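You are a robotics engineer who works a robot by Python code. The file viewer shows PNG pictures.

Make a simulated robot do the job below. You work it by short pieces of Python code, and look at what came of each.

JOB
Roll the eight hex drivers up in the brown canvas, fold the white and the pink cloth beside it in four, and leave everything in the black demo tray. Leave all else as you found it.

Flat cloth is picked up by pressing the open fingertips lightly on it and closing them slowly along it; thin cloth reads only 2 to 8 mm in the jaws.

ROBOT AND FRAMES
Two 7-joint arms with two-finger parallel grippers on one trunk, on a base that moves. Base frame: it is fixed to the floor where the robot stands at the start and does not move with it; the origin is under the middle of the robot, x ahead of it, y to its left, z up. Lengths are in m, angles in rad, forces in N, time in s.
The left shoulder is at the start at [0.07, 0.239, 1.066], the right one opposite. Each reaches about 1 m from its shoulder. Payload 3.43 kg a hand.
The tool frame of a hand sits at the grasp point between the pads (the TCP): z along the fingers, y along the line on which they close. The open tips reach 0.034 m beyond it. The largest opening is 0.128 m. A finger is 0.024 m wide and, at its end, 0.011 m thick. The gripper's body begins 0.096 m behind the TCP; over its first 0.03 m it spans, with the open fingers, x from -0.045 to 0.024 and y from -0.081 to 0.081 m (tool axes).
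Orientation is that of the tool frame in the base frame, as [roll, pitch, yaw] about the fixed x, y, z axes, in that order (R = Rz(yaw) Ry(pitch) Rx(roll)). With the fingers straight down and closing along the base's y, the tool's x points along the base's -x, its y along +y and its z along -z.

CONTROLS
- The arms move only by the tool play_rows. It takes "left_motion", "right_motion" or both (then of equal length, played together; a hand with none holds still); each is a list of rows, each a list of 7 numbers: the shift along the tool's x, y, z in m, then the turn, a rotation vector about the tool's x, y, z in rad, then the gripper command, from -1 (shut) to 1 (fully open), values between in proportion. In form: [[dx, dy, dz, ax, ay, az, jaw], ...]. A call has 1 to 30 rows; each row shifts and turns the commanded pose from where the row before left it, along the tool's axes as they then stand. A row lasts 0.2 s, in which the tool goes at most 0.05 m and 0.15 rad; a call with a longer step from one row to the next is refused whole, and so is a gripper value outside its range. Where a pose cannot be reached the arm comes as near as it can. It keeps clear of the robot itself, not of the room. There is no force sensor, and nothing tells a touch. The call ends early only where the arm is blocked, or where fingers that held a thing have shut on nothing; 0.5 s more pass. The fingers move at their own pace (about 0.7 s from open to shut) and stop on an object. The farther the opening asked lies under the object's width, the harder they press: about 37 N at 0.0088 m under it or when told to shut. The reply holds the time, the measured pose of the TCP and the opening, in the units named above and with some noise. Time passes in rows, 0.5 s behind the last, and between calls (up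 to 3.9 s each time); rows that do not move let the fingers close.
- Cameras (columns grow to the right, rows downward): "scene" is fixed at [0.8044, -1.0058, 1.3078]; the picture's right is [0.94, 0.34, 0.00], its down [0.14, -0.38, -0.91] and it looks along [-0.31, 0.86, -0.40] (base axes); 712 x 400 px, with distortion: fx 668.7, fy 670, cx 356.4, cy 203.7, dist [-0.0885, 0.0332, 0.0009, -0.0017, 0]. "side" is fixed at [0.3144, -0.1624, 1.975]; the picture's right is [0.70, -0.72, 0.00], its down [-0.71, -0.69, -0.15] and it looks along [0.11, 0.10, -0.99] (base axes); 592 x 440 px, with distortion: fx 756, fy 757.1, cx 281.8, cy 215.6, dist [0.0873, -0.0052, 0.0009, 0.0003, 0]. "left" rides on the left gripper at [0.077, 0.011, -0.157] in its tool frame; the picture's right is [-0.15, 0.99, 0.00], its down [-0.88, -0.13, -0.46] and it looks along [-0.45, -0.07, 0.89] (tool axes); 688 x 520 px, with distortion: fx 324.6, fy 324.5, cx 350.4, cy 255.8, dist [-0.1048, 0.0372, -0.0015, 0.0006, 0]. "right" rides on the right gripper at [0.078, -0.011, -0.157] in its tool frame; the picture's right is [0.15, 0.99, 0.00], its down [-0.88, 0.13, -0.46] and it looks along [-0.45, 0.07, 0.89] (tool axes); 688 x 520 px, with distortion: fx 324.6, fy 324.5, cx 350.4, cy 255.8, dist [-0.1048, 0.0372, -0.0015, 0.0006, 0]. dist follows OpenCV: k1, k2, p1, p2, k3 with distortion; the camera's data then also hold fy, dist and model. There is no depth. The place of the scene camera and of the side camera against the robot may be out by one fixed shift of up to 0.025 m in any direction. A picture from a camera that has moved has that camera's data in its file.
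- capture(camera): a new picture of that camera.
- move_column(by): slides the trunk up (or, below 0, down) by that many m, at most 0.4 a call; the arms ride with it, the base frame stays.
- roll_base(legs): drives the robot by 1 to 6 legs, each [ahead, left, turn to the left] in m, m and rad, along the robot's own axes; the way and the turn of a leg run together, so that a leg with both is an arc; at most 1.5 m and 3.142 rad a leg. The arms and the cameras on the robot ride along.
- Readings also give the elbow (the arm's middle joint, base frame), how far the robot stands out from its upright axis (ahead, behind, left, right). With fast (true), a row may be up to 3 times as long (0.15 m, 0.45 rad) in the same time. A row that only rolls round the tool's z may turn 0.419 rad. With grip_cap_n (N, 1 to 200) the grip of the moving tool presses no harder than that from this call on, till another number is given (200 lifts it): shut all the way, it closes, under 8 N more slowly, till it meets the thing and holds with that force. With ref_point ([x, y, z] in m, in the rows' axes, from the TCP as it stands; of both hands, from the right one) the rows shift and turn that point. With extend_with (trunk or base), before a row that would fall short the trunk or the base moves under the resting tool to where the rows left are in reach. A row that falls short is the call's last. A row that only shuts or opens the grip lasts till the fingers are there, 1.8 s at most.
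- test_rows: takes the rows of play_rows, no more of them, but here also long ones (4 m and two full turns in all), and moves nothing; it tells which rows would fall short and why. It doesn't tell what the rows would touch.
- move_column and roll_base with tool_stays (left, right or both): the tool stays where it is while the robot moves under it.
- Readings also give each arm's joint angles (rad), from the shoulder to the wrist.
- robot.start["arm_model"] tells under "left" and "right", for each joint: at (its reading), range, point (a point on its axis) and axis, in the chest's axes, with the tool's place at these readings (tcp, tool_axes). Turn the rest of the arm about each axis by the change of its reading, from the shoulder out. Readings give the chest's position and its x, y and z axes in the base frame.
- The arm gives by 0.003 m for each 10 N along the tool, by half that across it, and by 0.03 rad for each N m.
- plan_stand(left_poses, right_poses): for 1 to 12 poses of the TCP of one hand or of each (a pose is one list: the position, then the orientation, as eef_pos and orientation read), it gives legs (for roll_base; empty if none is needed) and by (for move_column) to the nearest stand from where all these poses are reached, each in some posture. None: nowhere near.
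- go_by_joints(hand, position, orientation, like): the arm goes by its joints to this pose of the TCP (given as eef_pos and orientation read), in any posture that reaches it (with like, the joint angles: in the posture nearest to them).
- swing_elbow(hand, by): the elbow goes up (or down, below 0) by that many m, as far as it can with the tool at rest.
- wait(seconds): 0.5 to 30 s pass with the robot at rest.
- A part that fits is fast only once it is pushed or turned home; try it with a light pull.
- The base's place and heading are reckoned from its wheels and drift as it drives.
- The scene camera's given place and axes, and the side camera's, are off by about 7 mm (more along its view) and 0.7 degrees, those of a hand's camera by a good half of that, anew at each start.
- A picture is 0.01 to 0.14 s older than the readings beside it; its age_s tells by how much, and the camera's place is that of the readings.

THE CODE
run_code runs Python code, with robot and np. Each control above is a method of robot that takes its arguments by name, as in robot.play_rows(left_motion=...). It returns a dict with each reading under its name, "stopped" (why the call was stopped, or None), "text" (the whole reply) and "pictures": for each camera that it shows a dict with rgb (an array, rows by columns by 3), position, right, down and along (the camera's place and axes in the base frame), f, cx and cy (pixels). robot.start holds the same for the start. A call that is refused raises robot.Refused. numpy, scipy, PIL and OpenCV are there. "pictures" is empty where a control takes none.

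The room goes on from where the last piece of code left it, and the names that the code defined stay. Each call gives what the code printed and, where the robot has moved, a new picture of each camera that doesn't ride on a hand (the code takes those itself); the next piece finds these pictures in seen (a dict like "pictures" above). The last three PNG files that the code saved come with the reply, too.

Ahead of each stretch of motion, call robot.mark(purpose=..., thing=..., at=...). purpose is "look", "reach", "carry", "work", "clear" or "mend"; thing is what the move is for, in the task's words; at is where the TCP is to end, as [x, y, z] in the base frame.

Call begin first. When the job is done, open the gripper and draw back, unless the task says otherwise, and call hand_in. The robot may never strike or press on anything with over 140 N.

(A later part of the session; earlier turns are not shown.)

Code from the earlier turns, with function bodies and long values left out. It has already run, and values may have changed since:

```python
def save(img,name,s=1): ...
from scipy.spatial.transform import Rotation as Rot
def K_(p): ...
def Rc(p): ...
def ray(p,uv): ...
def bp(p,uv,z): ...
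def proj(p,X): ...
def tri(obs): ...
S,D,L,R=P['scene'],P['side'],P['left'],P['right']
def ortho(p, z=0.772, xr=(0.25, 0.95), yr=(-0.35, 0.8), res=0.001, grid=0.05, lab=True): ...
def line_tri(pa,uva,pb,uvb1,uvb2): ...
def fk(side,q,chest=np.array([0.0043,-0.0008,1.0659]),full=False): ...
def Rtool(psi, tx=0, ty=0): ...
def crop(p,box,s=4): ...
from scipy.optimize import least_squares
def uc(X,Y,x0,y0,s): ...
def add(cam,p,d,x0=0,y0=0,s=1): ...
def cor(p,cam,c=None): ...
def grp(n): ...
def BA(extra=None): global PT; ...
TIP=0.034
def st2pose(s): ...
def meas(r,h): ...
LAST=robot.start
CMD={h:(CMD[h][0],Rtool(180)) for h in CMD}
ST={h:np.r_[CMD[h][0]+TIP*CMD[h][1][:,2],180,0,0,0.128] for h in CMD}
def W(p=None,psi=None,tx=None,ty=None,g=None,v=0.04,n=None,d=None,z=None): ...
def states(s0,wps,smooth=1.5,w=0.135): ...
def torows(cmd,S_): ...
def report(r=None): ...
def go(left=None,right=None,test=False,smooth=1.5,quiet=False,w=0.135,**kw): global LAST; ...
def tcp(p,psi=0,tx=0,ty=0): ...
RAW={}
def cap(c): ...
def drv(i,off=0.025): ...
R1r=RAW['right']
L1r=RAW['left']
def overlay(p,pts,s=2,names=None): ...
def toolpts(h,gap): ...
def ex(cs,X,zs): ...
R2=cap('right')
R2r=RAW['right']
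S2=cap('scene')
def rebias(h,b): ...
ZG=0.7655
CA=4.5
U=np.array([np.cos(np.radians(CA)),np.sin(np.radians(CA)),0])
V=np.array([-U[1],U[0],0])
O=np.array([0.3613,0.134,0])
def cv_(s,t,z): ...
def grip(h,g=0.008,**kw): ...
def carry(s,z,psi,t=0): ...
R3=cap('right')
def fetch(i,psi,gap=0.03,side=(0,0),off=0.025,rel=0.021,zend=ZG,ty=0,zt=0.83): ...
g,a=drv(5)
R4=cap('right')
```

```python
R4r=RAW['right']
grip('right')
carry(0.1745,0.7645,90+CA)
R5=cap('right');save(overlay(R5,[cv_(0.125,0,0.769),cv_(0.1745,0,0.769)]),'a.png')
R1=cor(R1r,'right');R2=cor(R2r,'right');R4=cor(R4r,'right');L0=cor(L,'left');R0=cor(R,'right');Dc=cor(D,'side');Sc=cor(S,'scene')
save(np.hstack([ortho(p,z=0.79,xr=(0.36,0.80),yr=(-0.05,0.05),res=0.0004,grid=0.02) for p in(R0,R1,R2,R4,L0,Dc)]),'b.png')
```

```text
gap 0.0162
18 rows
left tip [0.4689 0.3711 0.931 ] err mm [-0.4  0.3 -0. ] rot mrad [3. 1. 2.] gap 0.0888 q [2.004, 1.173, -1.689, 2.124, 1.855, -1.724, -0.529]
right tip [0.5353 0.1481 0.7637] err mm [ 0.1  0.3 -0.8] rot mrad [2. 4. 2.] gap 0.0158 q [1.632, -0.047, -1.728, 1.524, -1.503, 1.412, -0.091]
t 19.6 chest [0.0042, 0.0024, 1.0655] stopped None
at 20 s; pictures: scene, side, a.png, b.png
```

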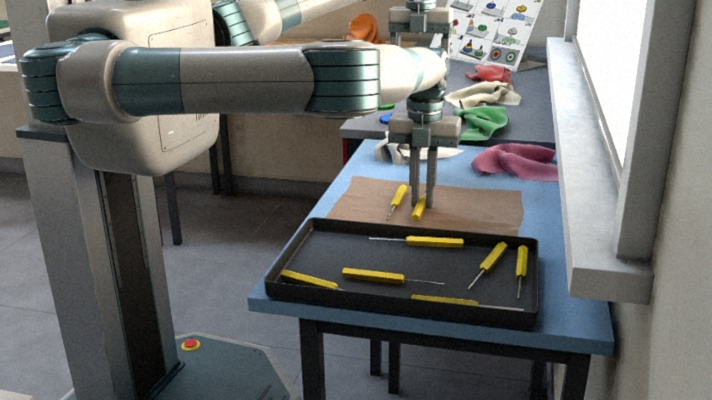

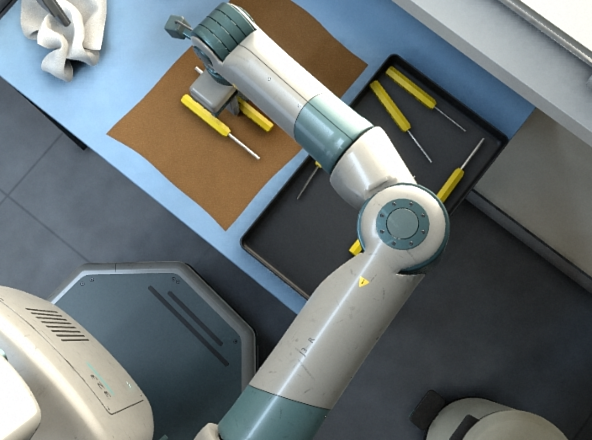

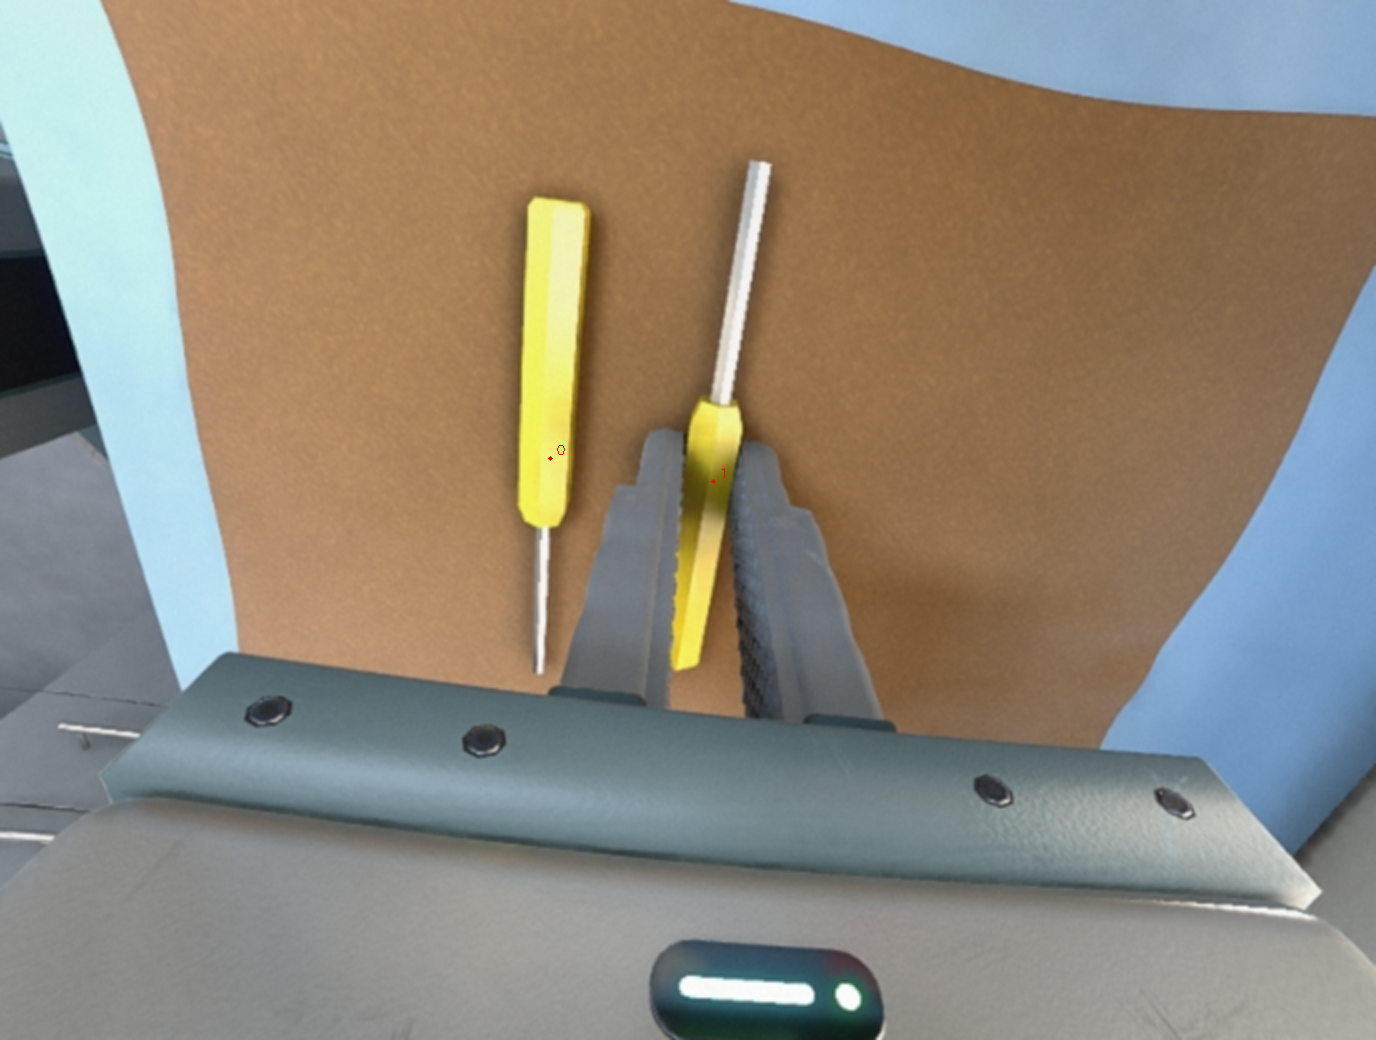

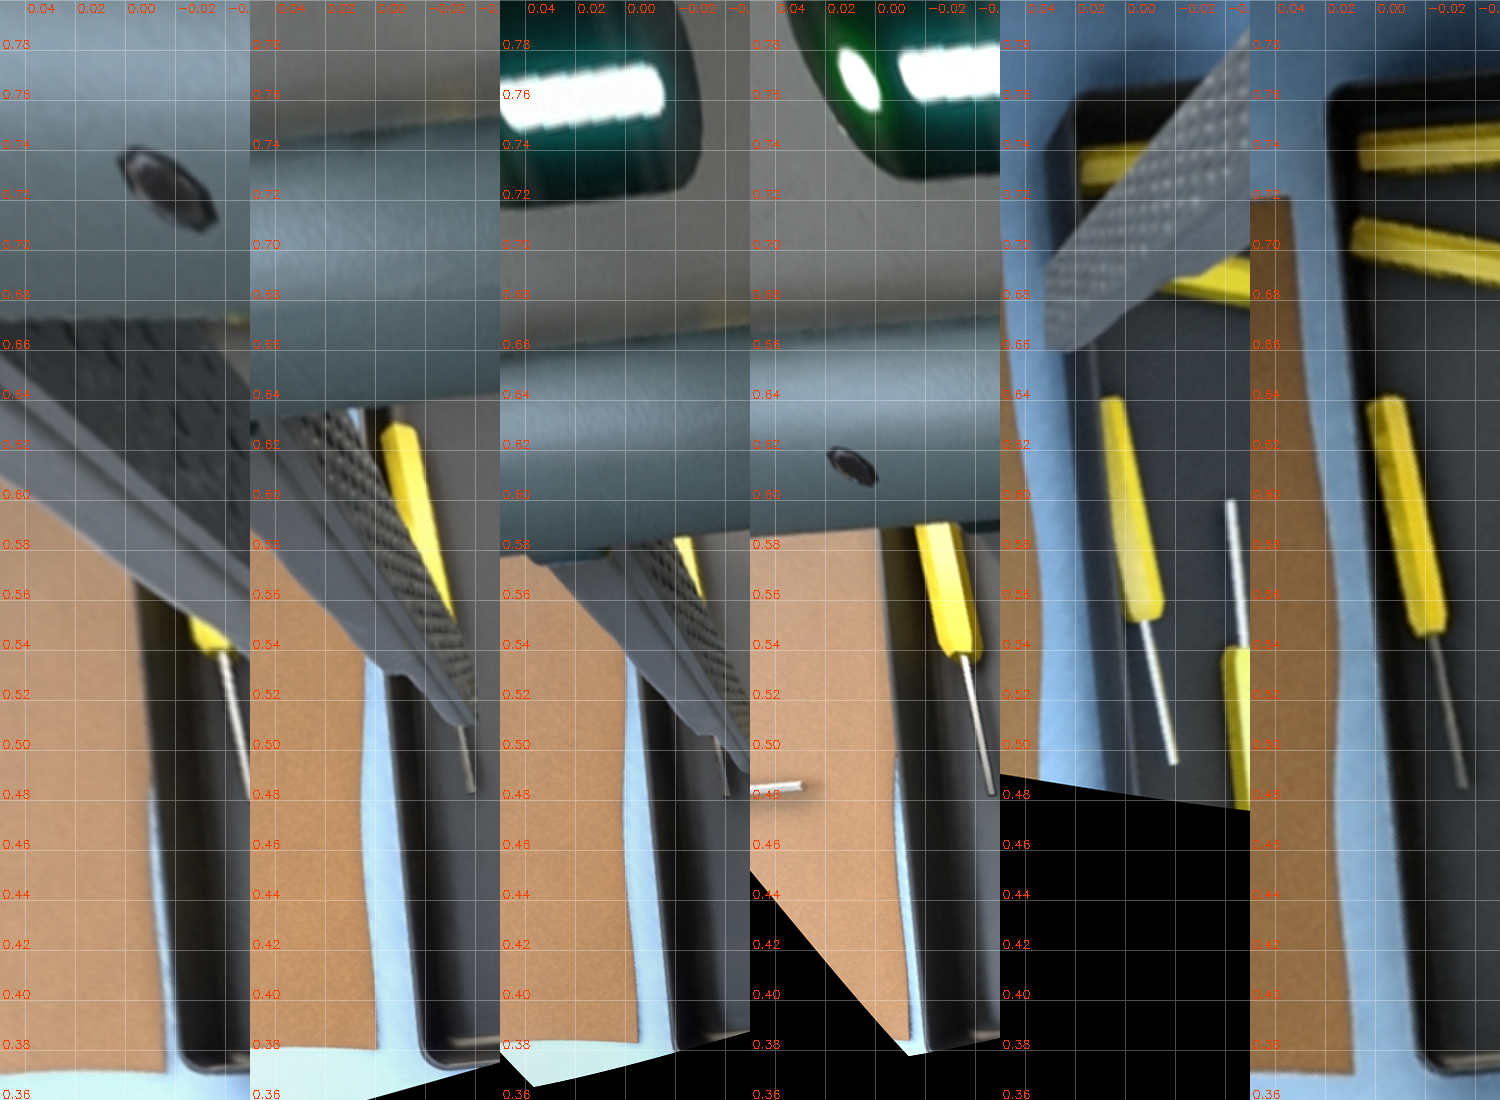

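```python
def fetch(i,psi,gap=0.03,side=(0,0),off=0.025,rel=0.021,zend=ZG,ty=0,zt=0.83):
    g,a=drv(i,off); g=g+np.array(side)
    robot.mark(purpose='clear',thing='hex driver on the canvas',at=tcp(np.r_[ST['right'][:2],zt]))
    go(right=[W(g=rel,n=2)],smooth=0,quiet=True)
    robot.mark(purpose='reach',thing='next hex driver',at=tcp([g[0],g[1],ZG],psi,0,ty))
    ax=Rtool(psi,0,ty)[:,2]; T=np.r_[g,ZG]
    wp=[W(z=zt-0.005,v=0.035),W(T-ax*(zt-ZG)/-ax[2]*-1,psi=psi,ty=ty,g=gap),W(T-ax*max(0.02,zend-ZG),v=0.02)]
    if zend<ZG+0.015: wp.append(W(T-ax*(zend-ZG),v=0.01))
    print([w_['p'] for w_ in wp])
    go(right=wp)
g,a=drv(3,-0.0135);print(g,a)
fetch(3,a+360,gap=0.018,side=(0.001,-0.005),off=-0.0135,zend=0.79)
R6=cap('right');save(overlay(R6,PT),'a.png')
```

```text
[ 0.5376 -0.0228] -167.51472750524312
[None, array([ 0.5386, -0.0278,  0.701 ]), array([ 0.5386, -0.0278,  0.79  ])]
STOPPED time: 23.8
left_eef_pos: [0.4709, 0.3698, 0.9638]
left_orientation: [-3.14, -0.003, 1.649]
left_finger_gap: 0.0888
left_joint angles: [2.005, 1.171, -1.688, 2.117, 1.859, -1.728, -0.532]
left_elbow: [0.251, 0.621, 1.142]
right_eef_pos: [0.5427, 0.0395, 0.8081]
right_orientation: [3.068, -0.01, 2.775]
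right_finger_gap: 0.0182
right_joint angles: [1.632, 0.244, -1.691, 1.794, -1.555, 1.381, -1.229]
right_elbow: [0.493, -0.312, 1.084]
right joints allow a turn about the tool's z of: [4.189, -1.745]
trunk travel left (down, up): [-0.545, 0.395]
robot x, y, heading: [-0.0001, 0.0018, -0.004]
stands out: [0.59, 0.3, 0.7, 0.37]
chest position: [0.0047, 0.0011, 1.0621]
chest axes: [[1.0, -0.001, -0.0042], [0.001, 1.0, -0.0013], [0.0042, 0.0013, 1.0]]
stopped in row 13 (right hand): the arm was blocked; the commanded pose is now the measured one
left tip [0.4708 0.3699 0.9298] err mm [ 1.6 -0.9 -1.2] rot mrad [ 3.  2. -0.] gap 0.0888 q [2.005, 1.171, -1.688, 2.117, 1.859, -1.728, -0.532]
right tip [0.5433 0.042  0.7742] err mm [  4.1  67.3 -15.9] rot mrad [  75.    5. -585.] gap 0.0182 q [1.632, 0.244, -1.691, 1.794, -1.555, 1.381, -1.229]
t 23.8 chest [0.0047, 0.0011, 1.0621] stopped stopped in row 13 (right hand): the arm was blocked; the commanded pose is now the measured one
Traceback (most recent call last):
  File "code14", line 13, in <module>
    fetch(3,a+360,gap=0.018,side=(0.001,-0.005),off=-0.0135,zend=0.79)
    ~~~~~^^^^^^^^^^^^^^^^^^^^^^^^^^^^^^^^^^^^^^^^^^^^^^^^^^^^^^^^^^^^^
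  File "code14", line 11, in fetch
    go(right=wp)
    ~~^^^^^^^^^^
  File "code6", line 60, in go
    print('STOPPED',r['text']); report(); raise RuntimeError('stopped')
                                          ^^^^^^^^^^^^^^^^^^^^^^^^^^^^^
RuntimeError: stopped
at 24 s; pictures: scene, side
```

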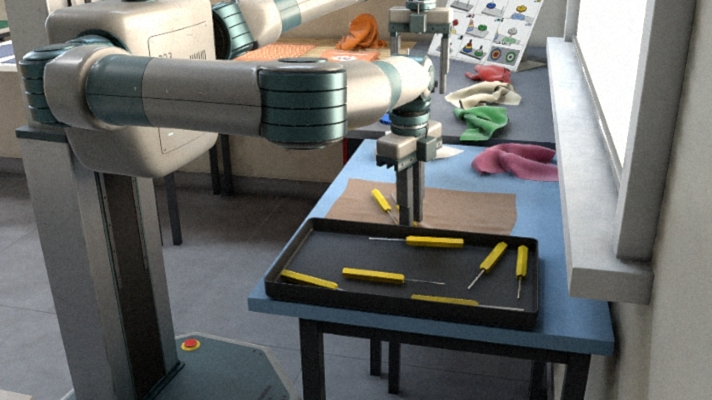

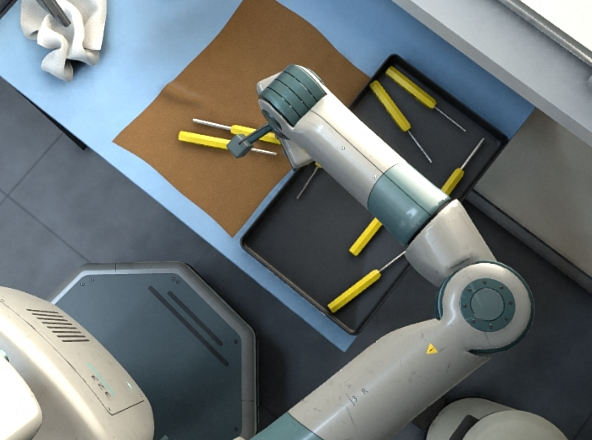

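```python
def resync(h,psi_hint=None):
    p,Rm=meas(LAST,h)
    s0=ST[h][3:6].copy()
    if psi_hint is not None: s0[0]=psi_hint
    s=least_squares(lambda a:Rot.from_matrix(Rtool(*a)@Rm.T).as_rotvec(),s0)
    ST[h][:3]=p+TIP*Rm[:,2]; ST[h][3:6]=s.x; CMD[h]=st2pose(ST[h]); print(h,ST[h])
resync('right',159)
R6=cap('right');L6=cap('left');D6=cap('side');S6=cap('scene')
save(R6['rgb'],'a.png',1.7);save(L6['rgb'],'b.png',1.7)
save(np.hstack([ortho(p,z=0.758,xr=(0.3,0.82),yr=(-0.28,0.36),res=0.0008) for p in(D6,R6)]),'c.png')
```

```text
right [  0.5433   0.042    0.7742 158.9747   4.1414  -0.9775   0.018 ]
at 24 s; pictures: a.png, b.png, c.png
```

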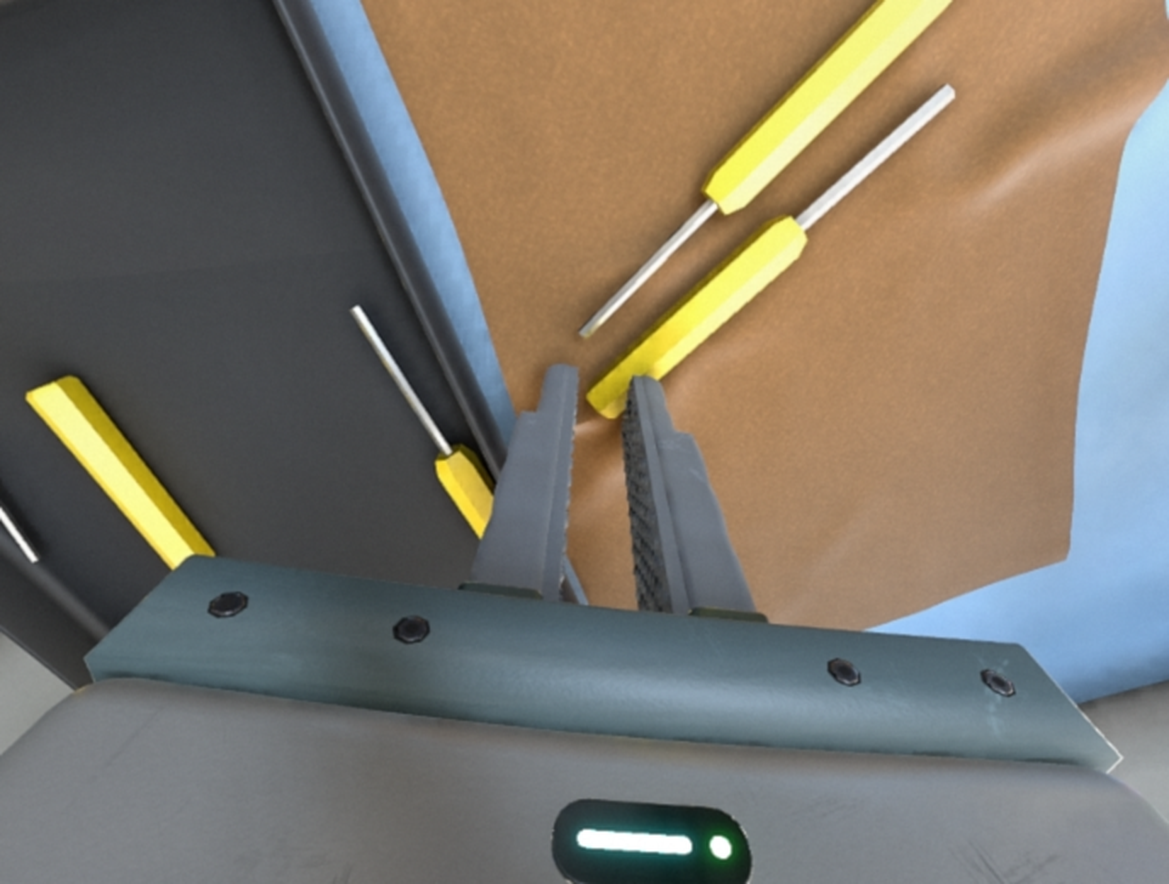

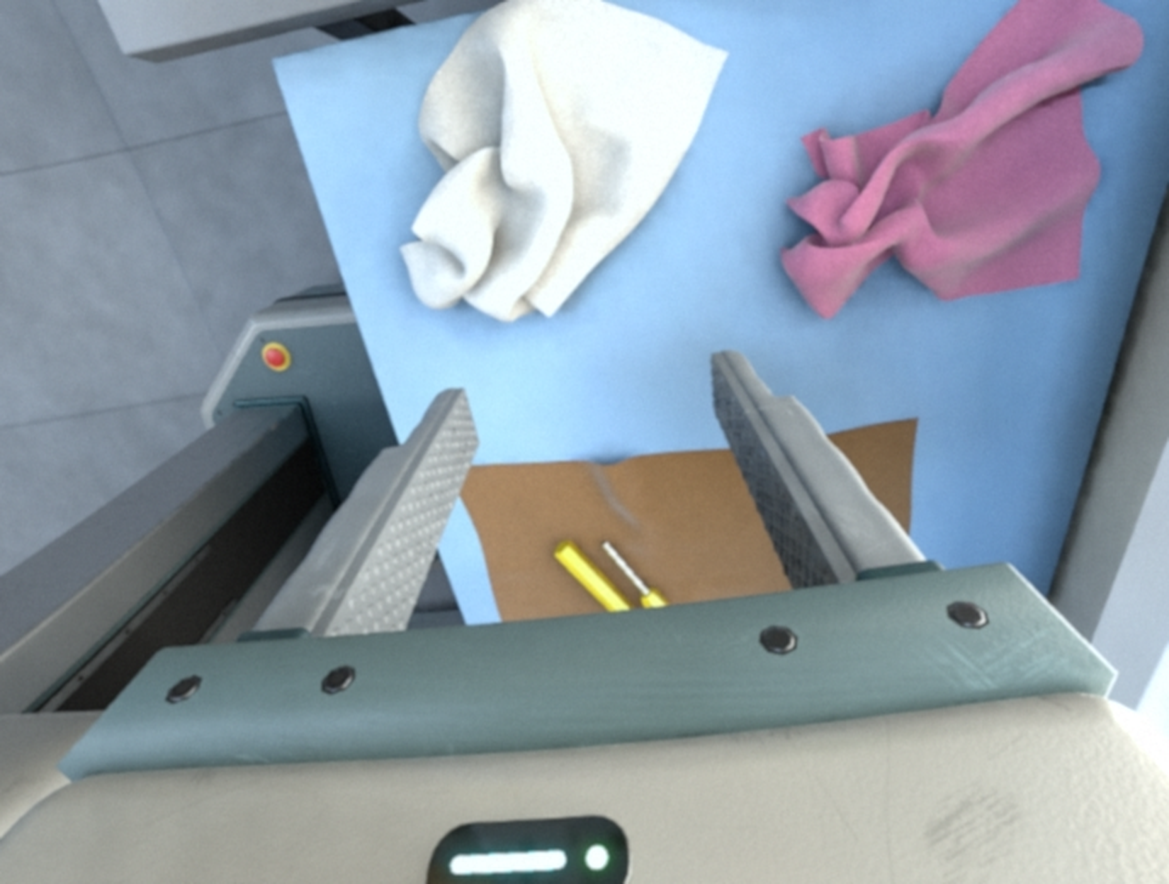

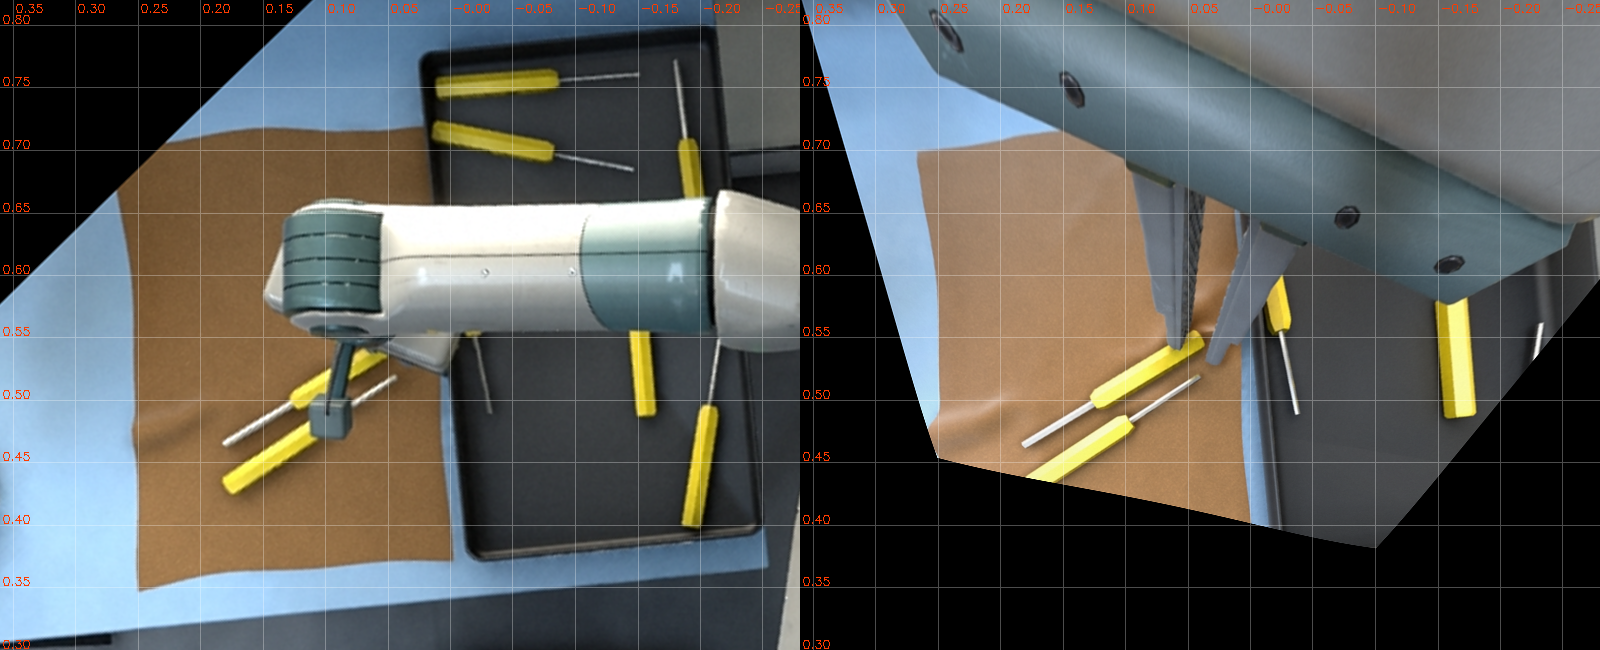

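```python
L1=cor(L1r,'left');Dc=cor(D,'side');Sc=cor(S,'scene')
print('sill top',line_tri(Sc,(1142/2,535/2),Dc,(1030/2.5,8/2.5),(1479/2.5,328/2.5)))
print('sill top via left',line_tri(L1,(1340/2,835/2),Dc,(1030/2.5,8/2.5),(1479/2.5,328/2.5)),line_tri(L1,(1374/2,720/2),Dc,(1030/2.5,8/2.5),(1479/2.5,328/2.5)))
print('sill bottom via left',line_tri(L1,(1238/2,700/2),Dc,(985/2.5,2/2.5),(1479/2.5,372/2.5)),line_tri(L1,(1374/2,225/2),Dc,(985/2.5,2/2.5),(1479/2.5,372/2.5)))
TA=np.radians(5.6); TU=np.array([np.cos(TA),np.sin(TA),0]); TV=np.array([-TU[1],TU[0],0]); T0=np.array([0.367,-0.255,0])
def tf(X): X=np.asarray(X); return np.stack([(X-T0)@TU,(X-T0)@TV,X[...,2]],-1)
for uv in [(245/1,243),(350,334),(508,139),(393,53)]: print('tray',tf(bp(Dc,uv,0.782)))
print('tNL',tf(PT['tNL']))
SILL=0.443
def handpts(h,g):
    P_=[]
    for sy in(-1,1):
        for x in(-0.012,0,0.012):
            for y in(g/2,g/2+0.0055,g/2+0.011):
                for z in(0.034,0.024,0.012,0): P_.append((x,sy*y,z))
            for z in(0,-0.03,-0.06,-0.09): P_.append((x,sy*(g/2+0.018),z))
        for x in(-0.045,0.024):
            for z in(-0.096,-0.11,-0.126,-0.15): P_.append((x,sy*max(0.055,g/2+0.018),z))
        for x in(0.06,0.10):
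            for z in(-0.135,-0.18): P_.append((x,sy*0.03,z))
    for a in np.arange(8)*np.pi/4:
        for z in(-0.17,-0.2,-0.24,-0.28): P_.append((0.05*np.cos(a),0.05*np.sin(a),z))
    return np.array(P_)
def check(h,S_,zmin=0.762,tray=True):
    bad=[]
    S_=np.vstack([ST[h][None],S_]); S_=np.vstack([S_[:-1]*(1-f)+S_[1:]*f for f in(0.25,0.5,0.75,1)])
    for s in S_:
        p,Rm=st2pose(s); X=tf(p+handpts(h,s[6])@Rm.T)
        if X[:,2].min()<zmin-1e-5: bad.append(('low',s.round(3),X[:,2].min()))
        if ((X[:,0]>SILL-0.003)&(X[:,2]>0.86)&(X[:,2]<0.945)).any() or X[:,0].max()>0.51: bad.append(('sill',s.round(3)))
        if tray:
            a,b=X[:,0],X[:,1]; out=(a>0.027)&(a<0.427)&(b>0.006)&(b<0.240); inn=(a>0.033)&(a<0.421)&(b>0.012)&(b<0.2335)
            if (out&~inn&(X[:,2]<0.788)).any(): bad.append(('tray',s.round(3)))
    return bad
_go=go
def go(left=None,right=None,zmin=0.762,tray=True,smooth=1.5,w=0.135,**kw):
    SS={h:(states(ST[h],wp,smooth,w) if isinstance(wp,list) else wp) for h,wp in(('left',left),('right',right)) if wp is not None}
    for h,s in SS.items():
        b=check(h,s,zmin,tray)
        if b: print(h,b[:4]); raise RuntimeError('path check failed, nothing moved')
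    return _go(**SS,**kw)
for k,uv in dict(n5=(797,221),t5=(951,91),n4=(714,204),t4=(582,333),n3=(449,453),t3=(355,309)).items():
    X=bp(R6,uc(*uv,0,0,1.7),0.7665 if k[1]!='3' else 0.7678); print(k,X,PT[k]); 
    if k[1]!='3': PT[k]=X
print(drv(5),drv(4))
```

```text
sill top [ 0.8243 -0.3353  0.9282]
sill top via left [0.7738 0.1548 0.9206] [0.7714 0.2213 0.91  ]
sill bottom via left [0.8171 0.1315 0.8055] [0.798  0.4221 0.7914]
tray [0.034  0.2265 0.782 ]
tray [0.0259 0.0119 0.782 ]
tray [0.4243 0.0048 0.782 ]
tray [0.4247 0.2342 0.782 ]
tNL [-0.0004  0.7779  0.7531]
n5 [0.4944 0.1218 0.7665] [ 0.4985 -0.1253  0.7681]
t5 [0.4641 0.1759 0.7665] [ 0.4345 -0.1301  0.7678]
n4 [0.483  0.094  0.7665] [ 0.54   -0.0638  0.7679]
t4 [0.5162 0.0411 0.7665] [ 0.6032 -0.0578  0.7677]
n3 [ 0.5504 -0.0206  0.7678] [ 0.5508 -0.0199  0.7679]
t3 [ 0.4882 -0.0335  0.7678] [ 0.4882 -0.0337  0.7675]
(array([0.5066, 0.1   ]), np.float64(119.23023403197645)) (array([0.4697, 0.1152]), np.float64(-57.88742379392517))
at 24 s; pictures: none, as the robot has not moved
```

```python
O=np.array([0.360,0.1195,0])
g,a=drv(5,0.027)
robot.mark(purpose='mend',thing='skewed hex driver',at=tcp(np.r_[g,0.7645]))
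go(right=[W(z=0.80,v=0.025,tx=0,ty=0),W(np.r_[g,0.805],psi=a,g=0.026),W(z=0.785,v=0.02),W(z=0.7645,v=0.01)])
R7=cap('right');save(overlay(R7,{k:PT[k] for k in('n5','t5','n4','t4')}),'a.png')
```

```text
11 rows
left tip [0.468  0.3703 0.9312] err mm [-1.3 -0.5  0.2] rot mrad [ 3.  1. -0.] gap 0.0888 q [2.002, 1.173, -1.689, 2.122, 1.855, -1.724, -0.529]
right tip [0.5065 0.1    0.7733] err mm [-1.   1.9  8.8] rot mrad [-6.  4.  1.] gap 0.0241 q [1.66, 0.061, -1.73, 1.723, -1.503, 1.412, -0.435]
t 26.5 chest [0.0027, 0.0015, 1.0647] stopped None
at 27 s; pictures: scene, side, a.png
```

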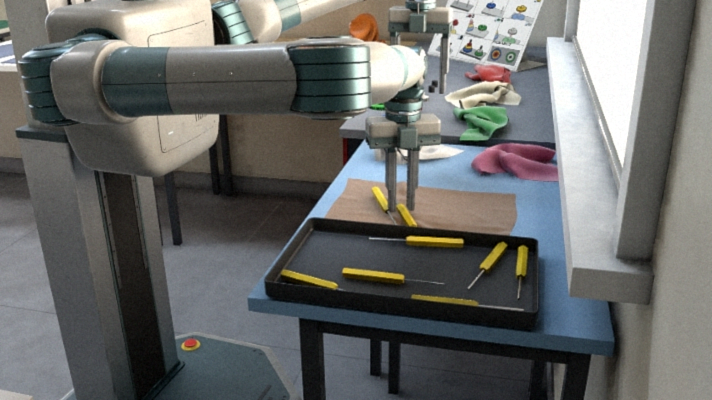

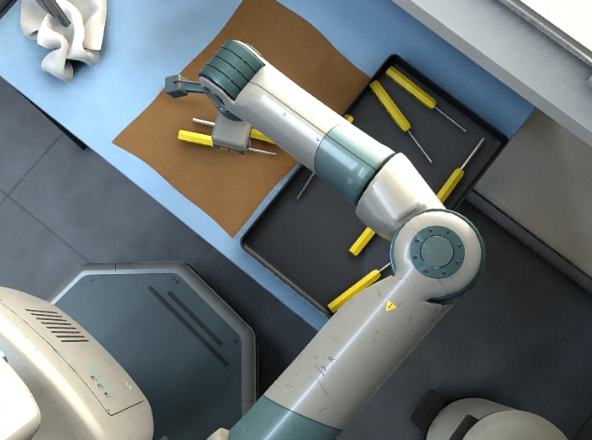

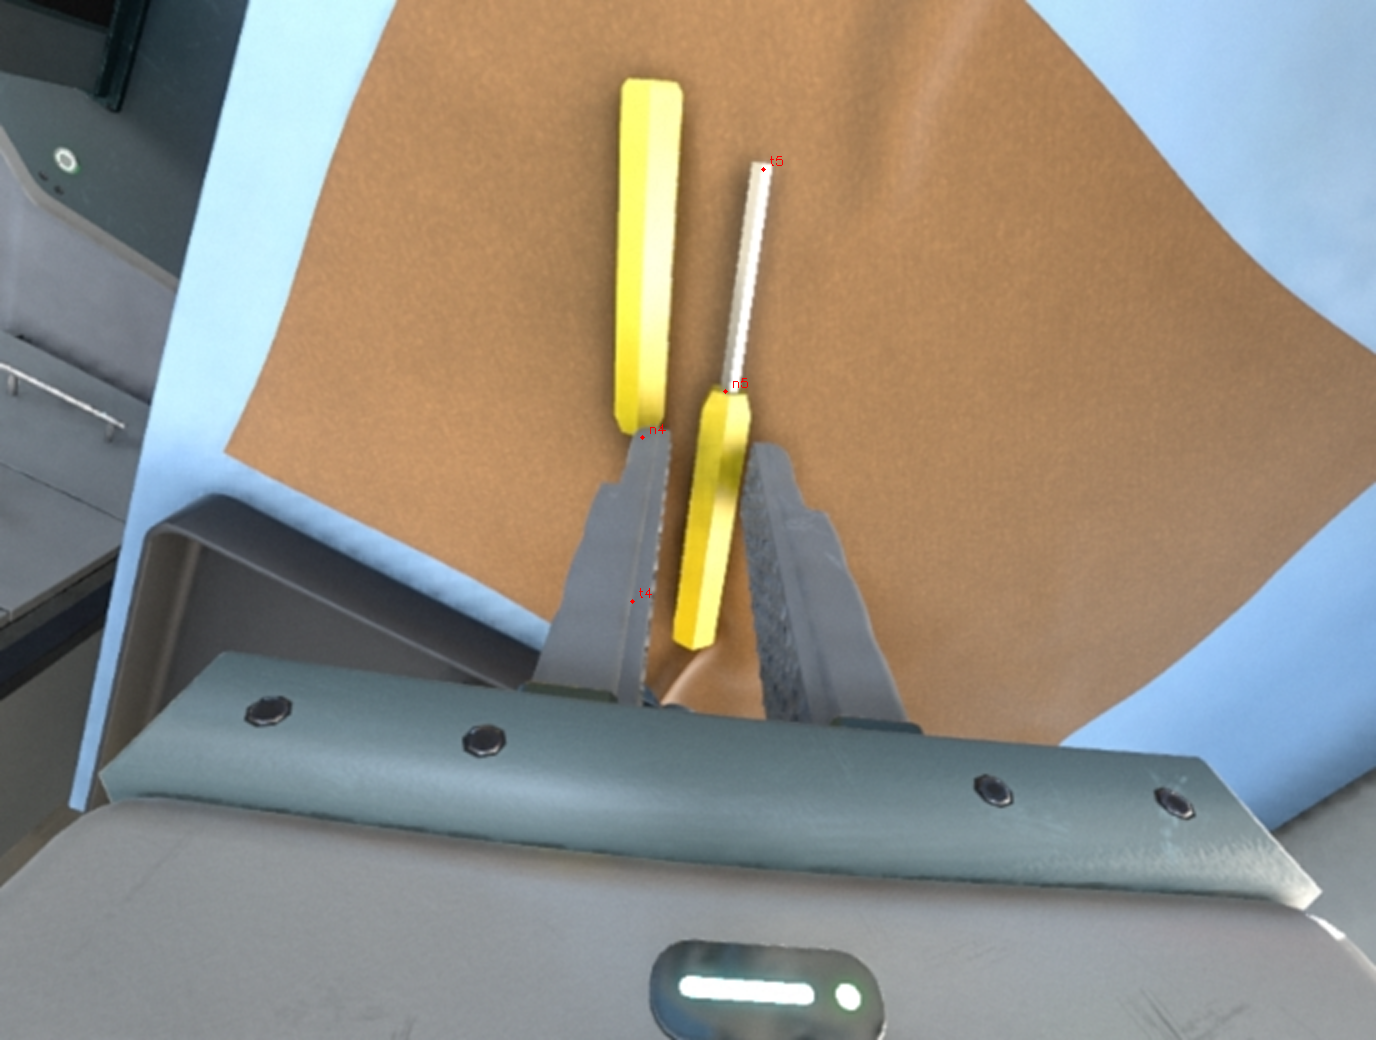

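```python
for k,uv in dict(n5=(731,391),t5=(762,163),b5=(693,643),n4=(639,432),b4=(652,82)).items():
    PT[k]=bp(R7,uc(*uv,0,0,2),0.7665); print(k,PT[k])
d5=(PT['b5']-PT['t5']);d5/=np.linalg.norm(d5); nr=np.array([-d5[1],d5[0],0]); d4=(PT['n4']-PT['b4']);d4/=np.linalg.norm(d4)
tip=meas(LAST,'right'); tip=tip[0]+TIP*tip[1][:,2]
print('d5',d5,'d4',d4,'n4 rel n5',(PT['n4']-PT['n5'])@d5,(PT['n4']-PT['n5'])@nr,'tip rel',(tip-PT['n5'])@d5,(tip-PT['n5'])@nr)
for l in(0.02,0.04): print((PT['n4']+l*d4-PT['n5'])@d5,(PT['n4']+l*d4-PT['n5'])@nr)
```

```text
n5 [0.4958 0.1228 0.7665]
t5 [0.4628 0.1769 0.7665]
b5 [0.545  0.0395 0.7665]
n4 [0.4813 0.0949 0.7665]
b4 [0.4284 0.1744 0.7665]
d5 [ 0.5133 -0.8582  0.    ] d4 [ 0.5543 -0.8323  0.    ] n4 rel n5 0.01660283061108849 -0.026739868627444423 tip rel 0.025091532786052577 -0.002546628932563215
0.03657934570429751 -0.025770928623733095
0.05655586079750653 -0.024801988620021774
at 27 s; pictures: none, as the robot has not moved
```

```python
T=PT['n5']+0.033*d5+0.001*nr
robot.mark(purpose='mend',thing='skewed hex driver',at=tcp(np.r_[T[:2],0.7645]))
go(right=[W(z=0.779,v=0.012),W(np.r_[T[:2],0.779],psi=120.9,n=1.5),W(z=0.7645,v=0.008)],smooth=1.0)
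R7=cap('right');save(R7['rgb'],'a.png',1.5)
```

```text
6 rows
left tip [0.469  0.3708 0.9305] err mm [-0.3  0.  -0.5] rot mrad [3. 1. 2.] gap 0.0888 q [2.004, 1.173, -1.689, 2.122, 1.857, -1.724, -0.529]
right tip [0.5121 0.096  0.7639] err mm [-1.4  1.5 -0.6] rot mrad [-14.   4.   2.] gap 0.0244 q [1.648, 0.066, -1.738, 1.716, -1.517, 1.41, -0.473]
t 28.2 chest [0.0041, 0.0021, 1.0642] stopped None
at 28 s; pictures: scene, side, a.png
```

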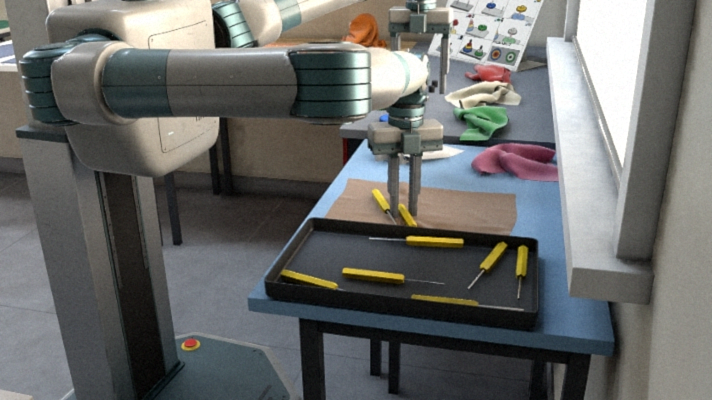

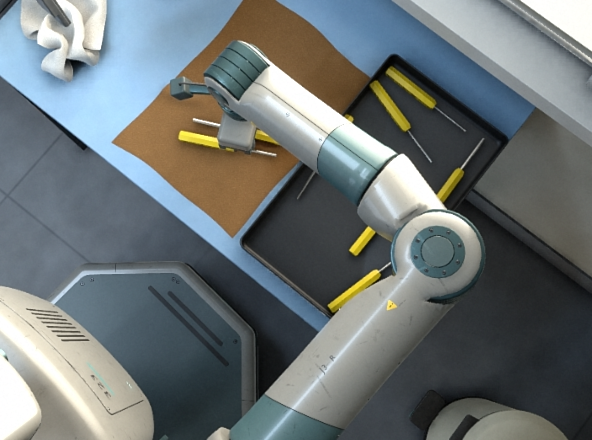

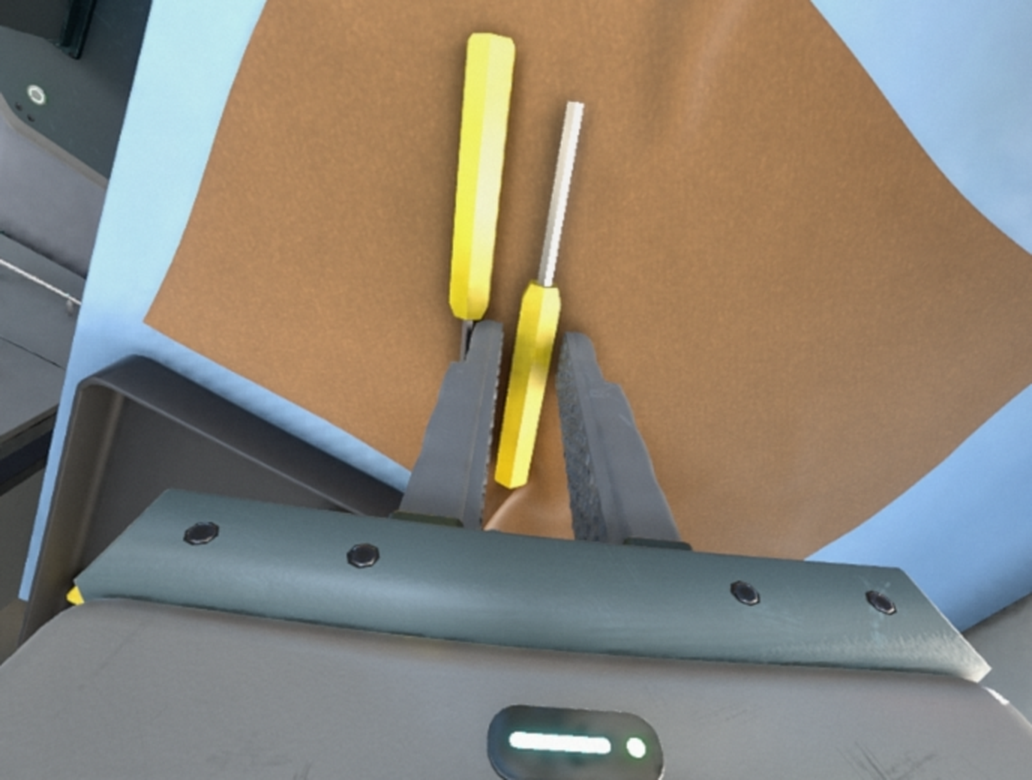

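```python
resync('right')
grip('right')
tgt=cv_(0.1745,-0.007,0.7645); robot.mark(purpose='mend',thing='skewed hex driver',at=tcp(tgt))
go(right=[W(z=0.788,v=0.02,tx=0,ty=0),W(cv_(0.1745,-0.007,0.788),psi=90+CA),W(z=0.7645,v=0.01)])
R7=cap('right');save(R7['rgb'],'a.png',2)
```

```text
right [  0.5121   0.096    0.7639 121.0057  -0.8037   0.225    0.026 ]
gap 0.0162
9 rows
left tip [0.469  0.3708 0.9305] err mm [-0.3  0.  -0.5] rot mrad [3. 1. 2.] gap 0.0888 q [2.004, 1.171, -1.689, 2.124, 1.857, -1.724, -0.529]
right tip [0.5343 0.1265 0.7651] err mm [-0.3  0.1  0.6] rot mrad [ 5. -3. -1.] gap 0.0158 q [1.644, 0.005, -1.735, 1.592, -1.508, 1.398, -0.072]
t 31.0 chest [0.0042, 0.0022, 1.0642] stopped None
at 31 s; pictures: scene, side, a.png
```

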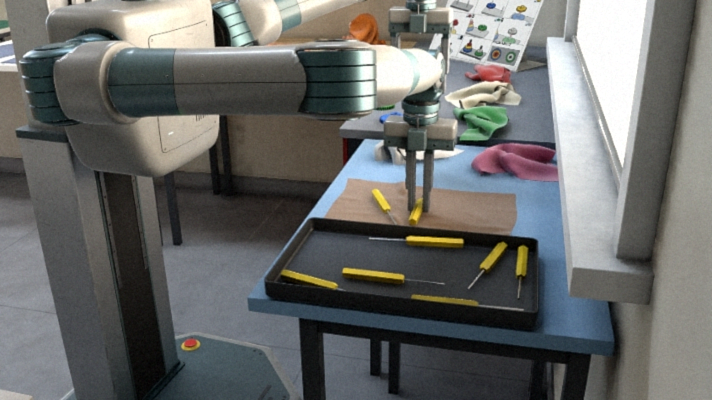

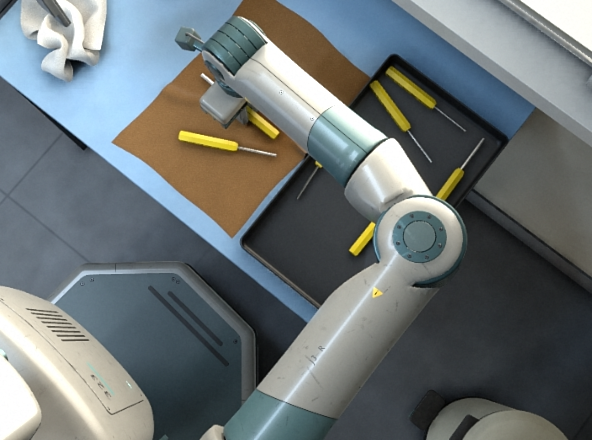

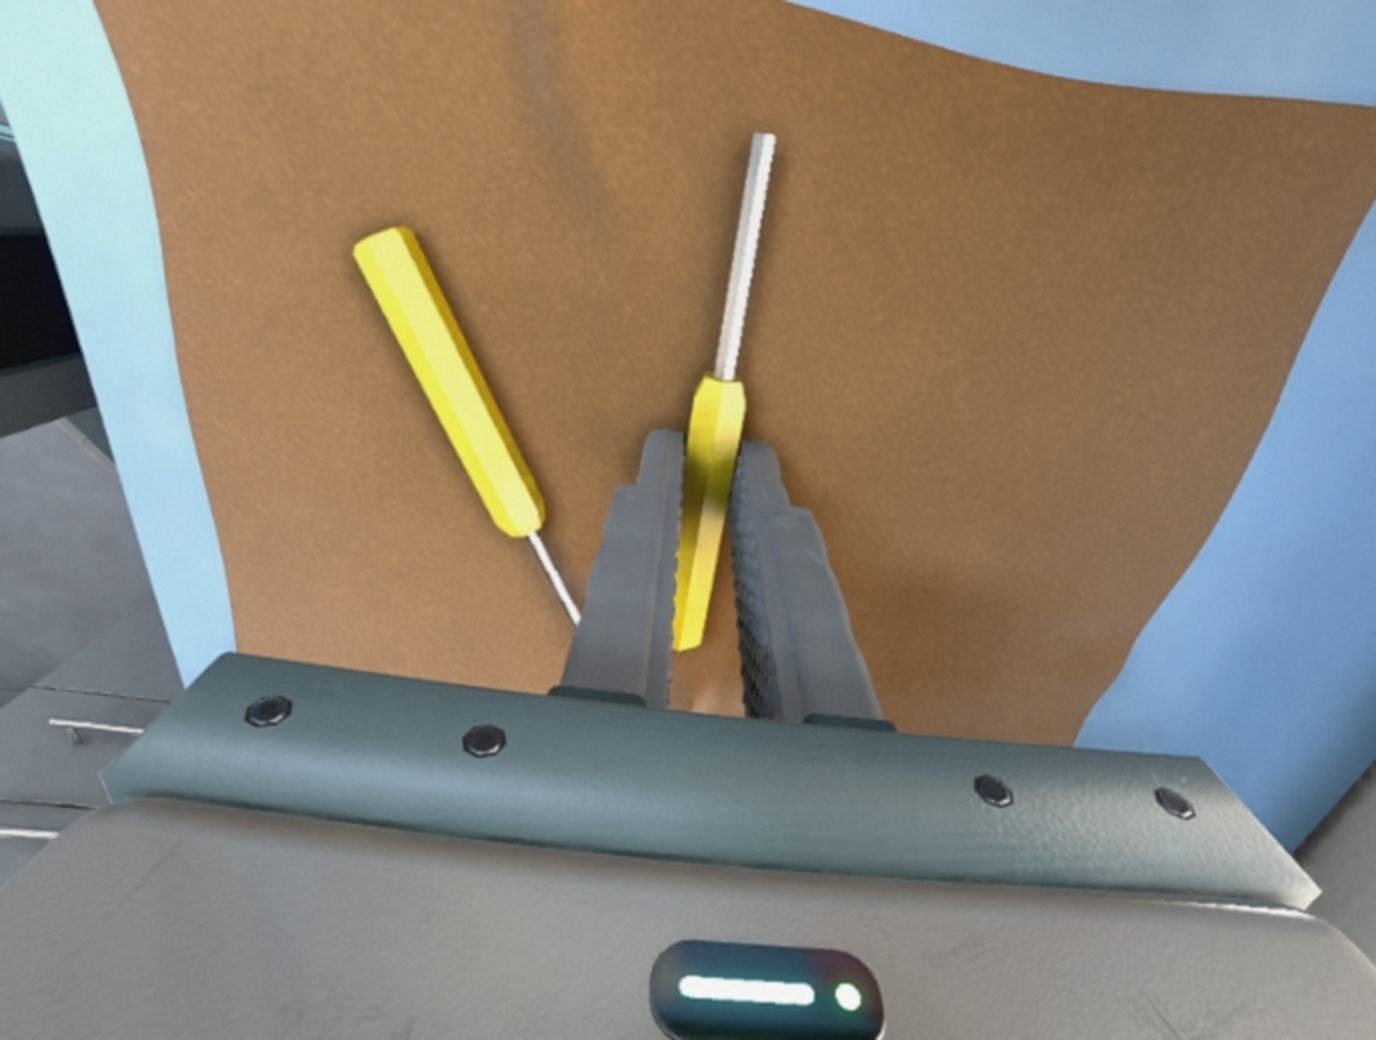

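```python
n4=bp(R7,uc(531,533,0,0,2),0.7665); b4=bp(R7,uc(381,238,0,0,2),0.7665); d4=(n4-b4)/np.linalg.norm(n4-b4); print(n4,b4)
T=n4-0.025*d4; a=np.degrees(np.arctan2(-d4[1],-d4[0])); print(T,a)
robot.mark(purpose='mend',thing='skewed hex driver',at=tcp(np.r_[T[:2],0.7645]))
go(right=[W(g=0.024,n=2)],smooth=0,quiet=True)
go(right=[W(z=0.793,v=0.02),W(np.r_[T[:2],0.795],psi=a,g=0.034),W(z=0.7645,v=0.012)])
grip('right')
tgt=cv_(0.125,0,0.7645); robot.mark(purpose='mend',thing='skewed hex driver',at=tcp(tgt))
go(right=[W(z=0.778,v=0.015),W(cv_(0.125,0,0.778),psi=90+CA),W(z=0.7645,v=0.01)])
R7=cap('right');save(R7['rgb'],'a.png',2)
```

```text
[0.4814 0.0935 0.7665] [0.4307 0.1747 0.7665]
[0.4681 0.1147 0.7665] 121.9738647049952
10 rows
left tip [0.469  0.3708 0.9304] err mm [-0.3  0.  -0.6] rot mrad [3. 1. 2.] gap 0.0888 q [2.004, 1.173, -1.689, 2.122, 1.855, -1.724, -0.529]
right tip [0.4682 0.1148 0.7644] err mm [-0.1  0.  -0.1] rot mrad [ 3. -5. -5.] gap 0.033 q [1.653, 0.028, -1.735, 1.813, -1.538, 1.393, -0.347]
t 34.7 chest [0.004, 0.0021, 1.0644] stopped None
gap 0.0158
8 rows
left tip [0.469  0.3707 0.9304] err mm [-0.3 -0.1 -0.6] rot mrad [3. 1. 2.] gap 0.0888 q [2.004, 1.171, -1.689, 2.124, 1.855, -1.724, -0.529]
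right tip [0.4845 0.1298 0.7648] err mm [-0.2  0.4  0.3] rot mrad [ 2. -3. -1.] gap 0.0158 q [1.653, -0.003, -1.737, 1.73, -1.524, 1.393, 0.075]
t 37.3 chest [0.0041, 0.0022, 1.0644] stopped None
at 37 s; pictures: scene, side, a.png
```

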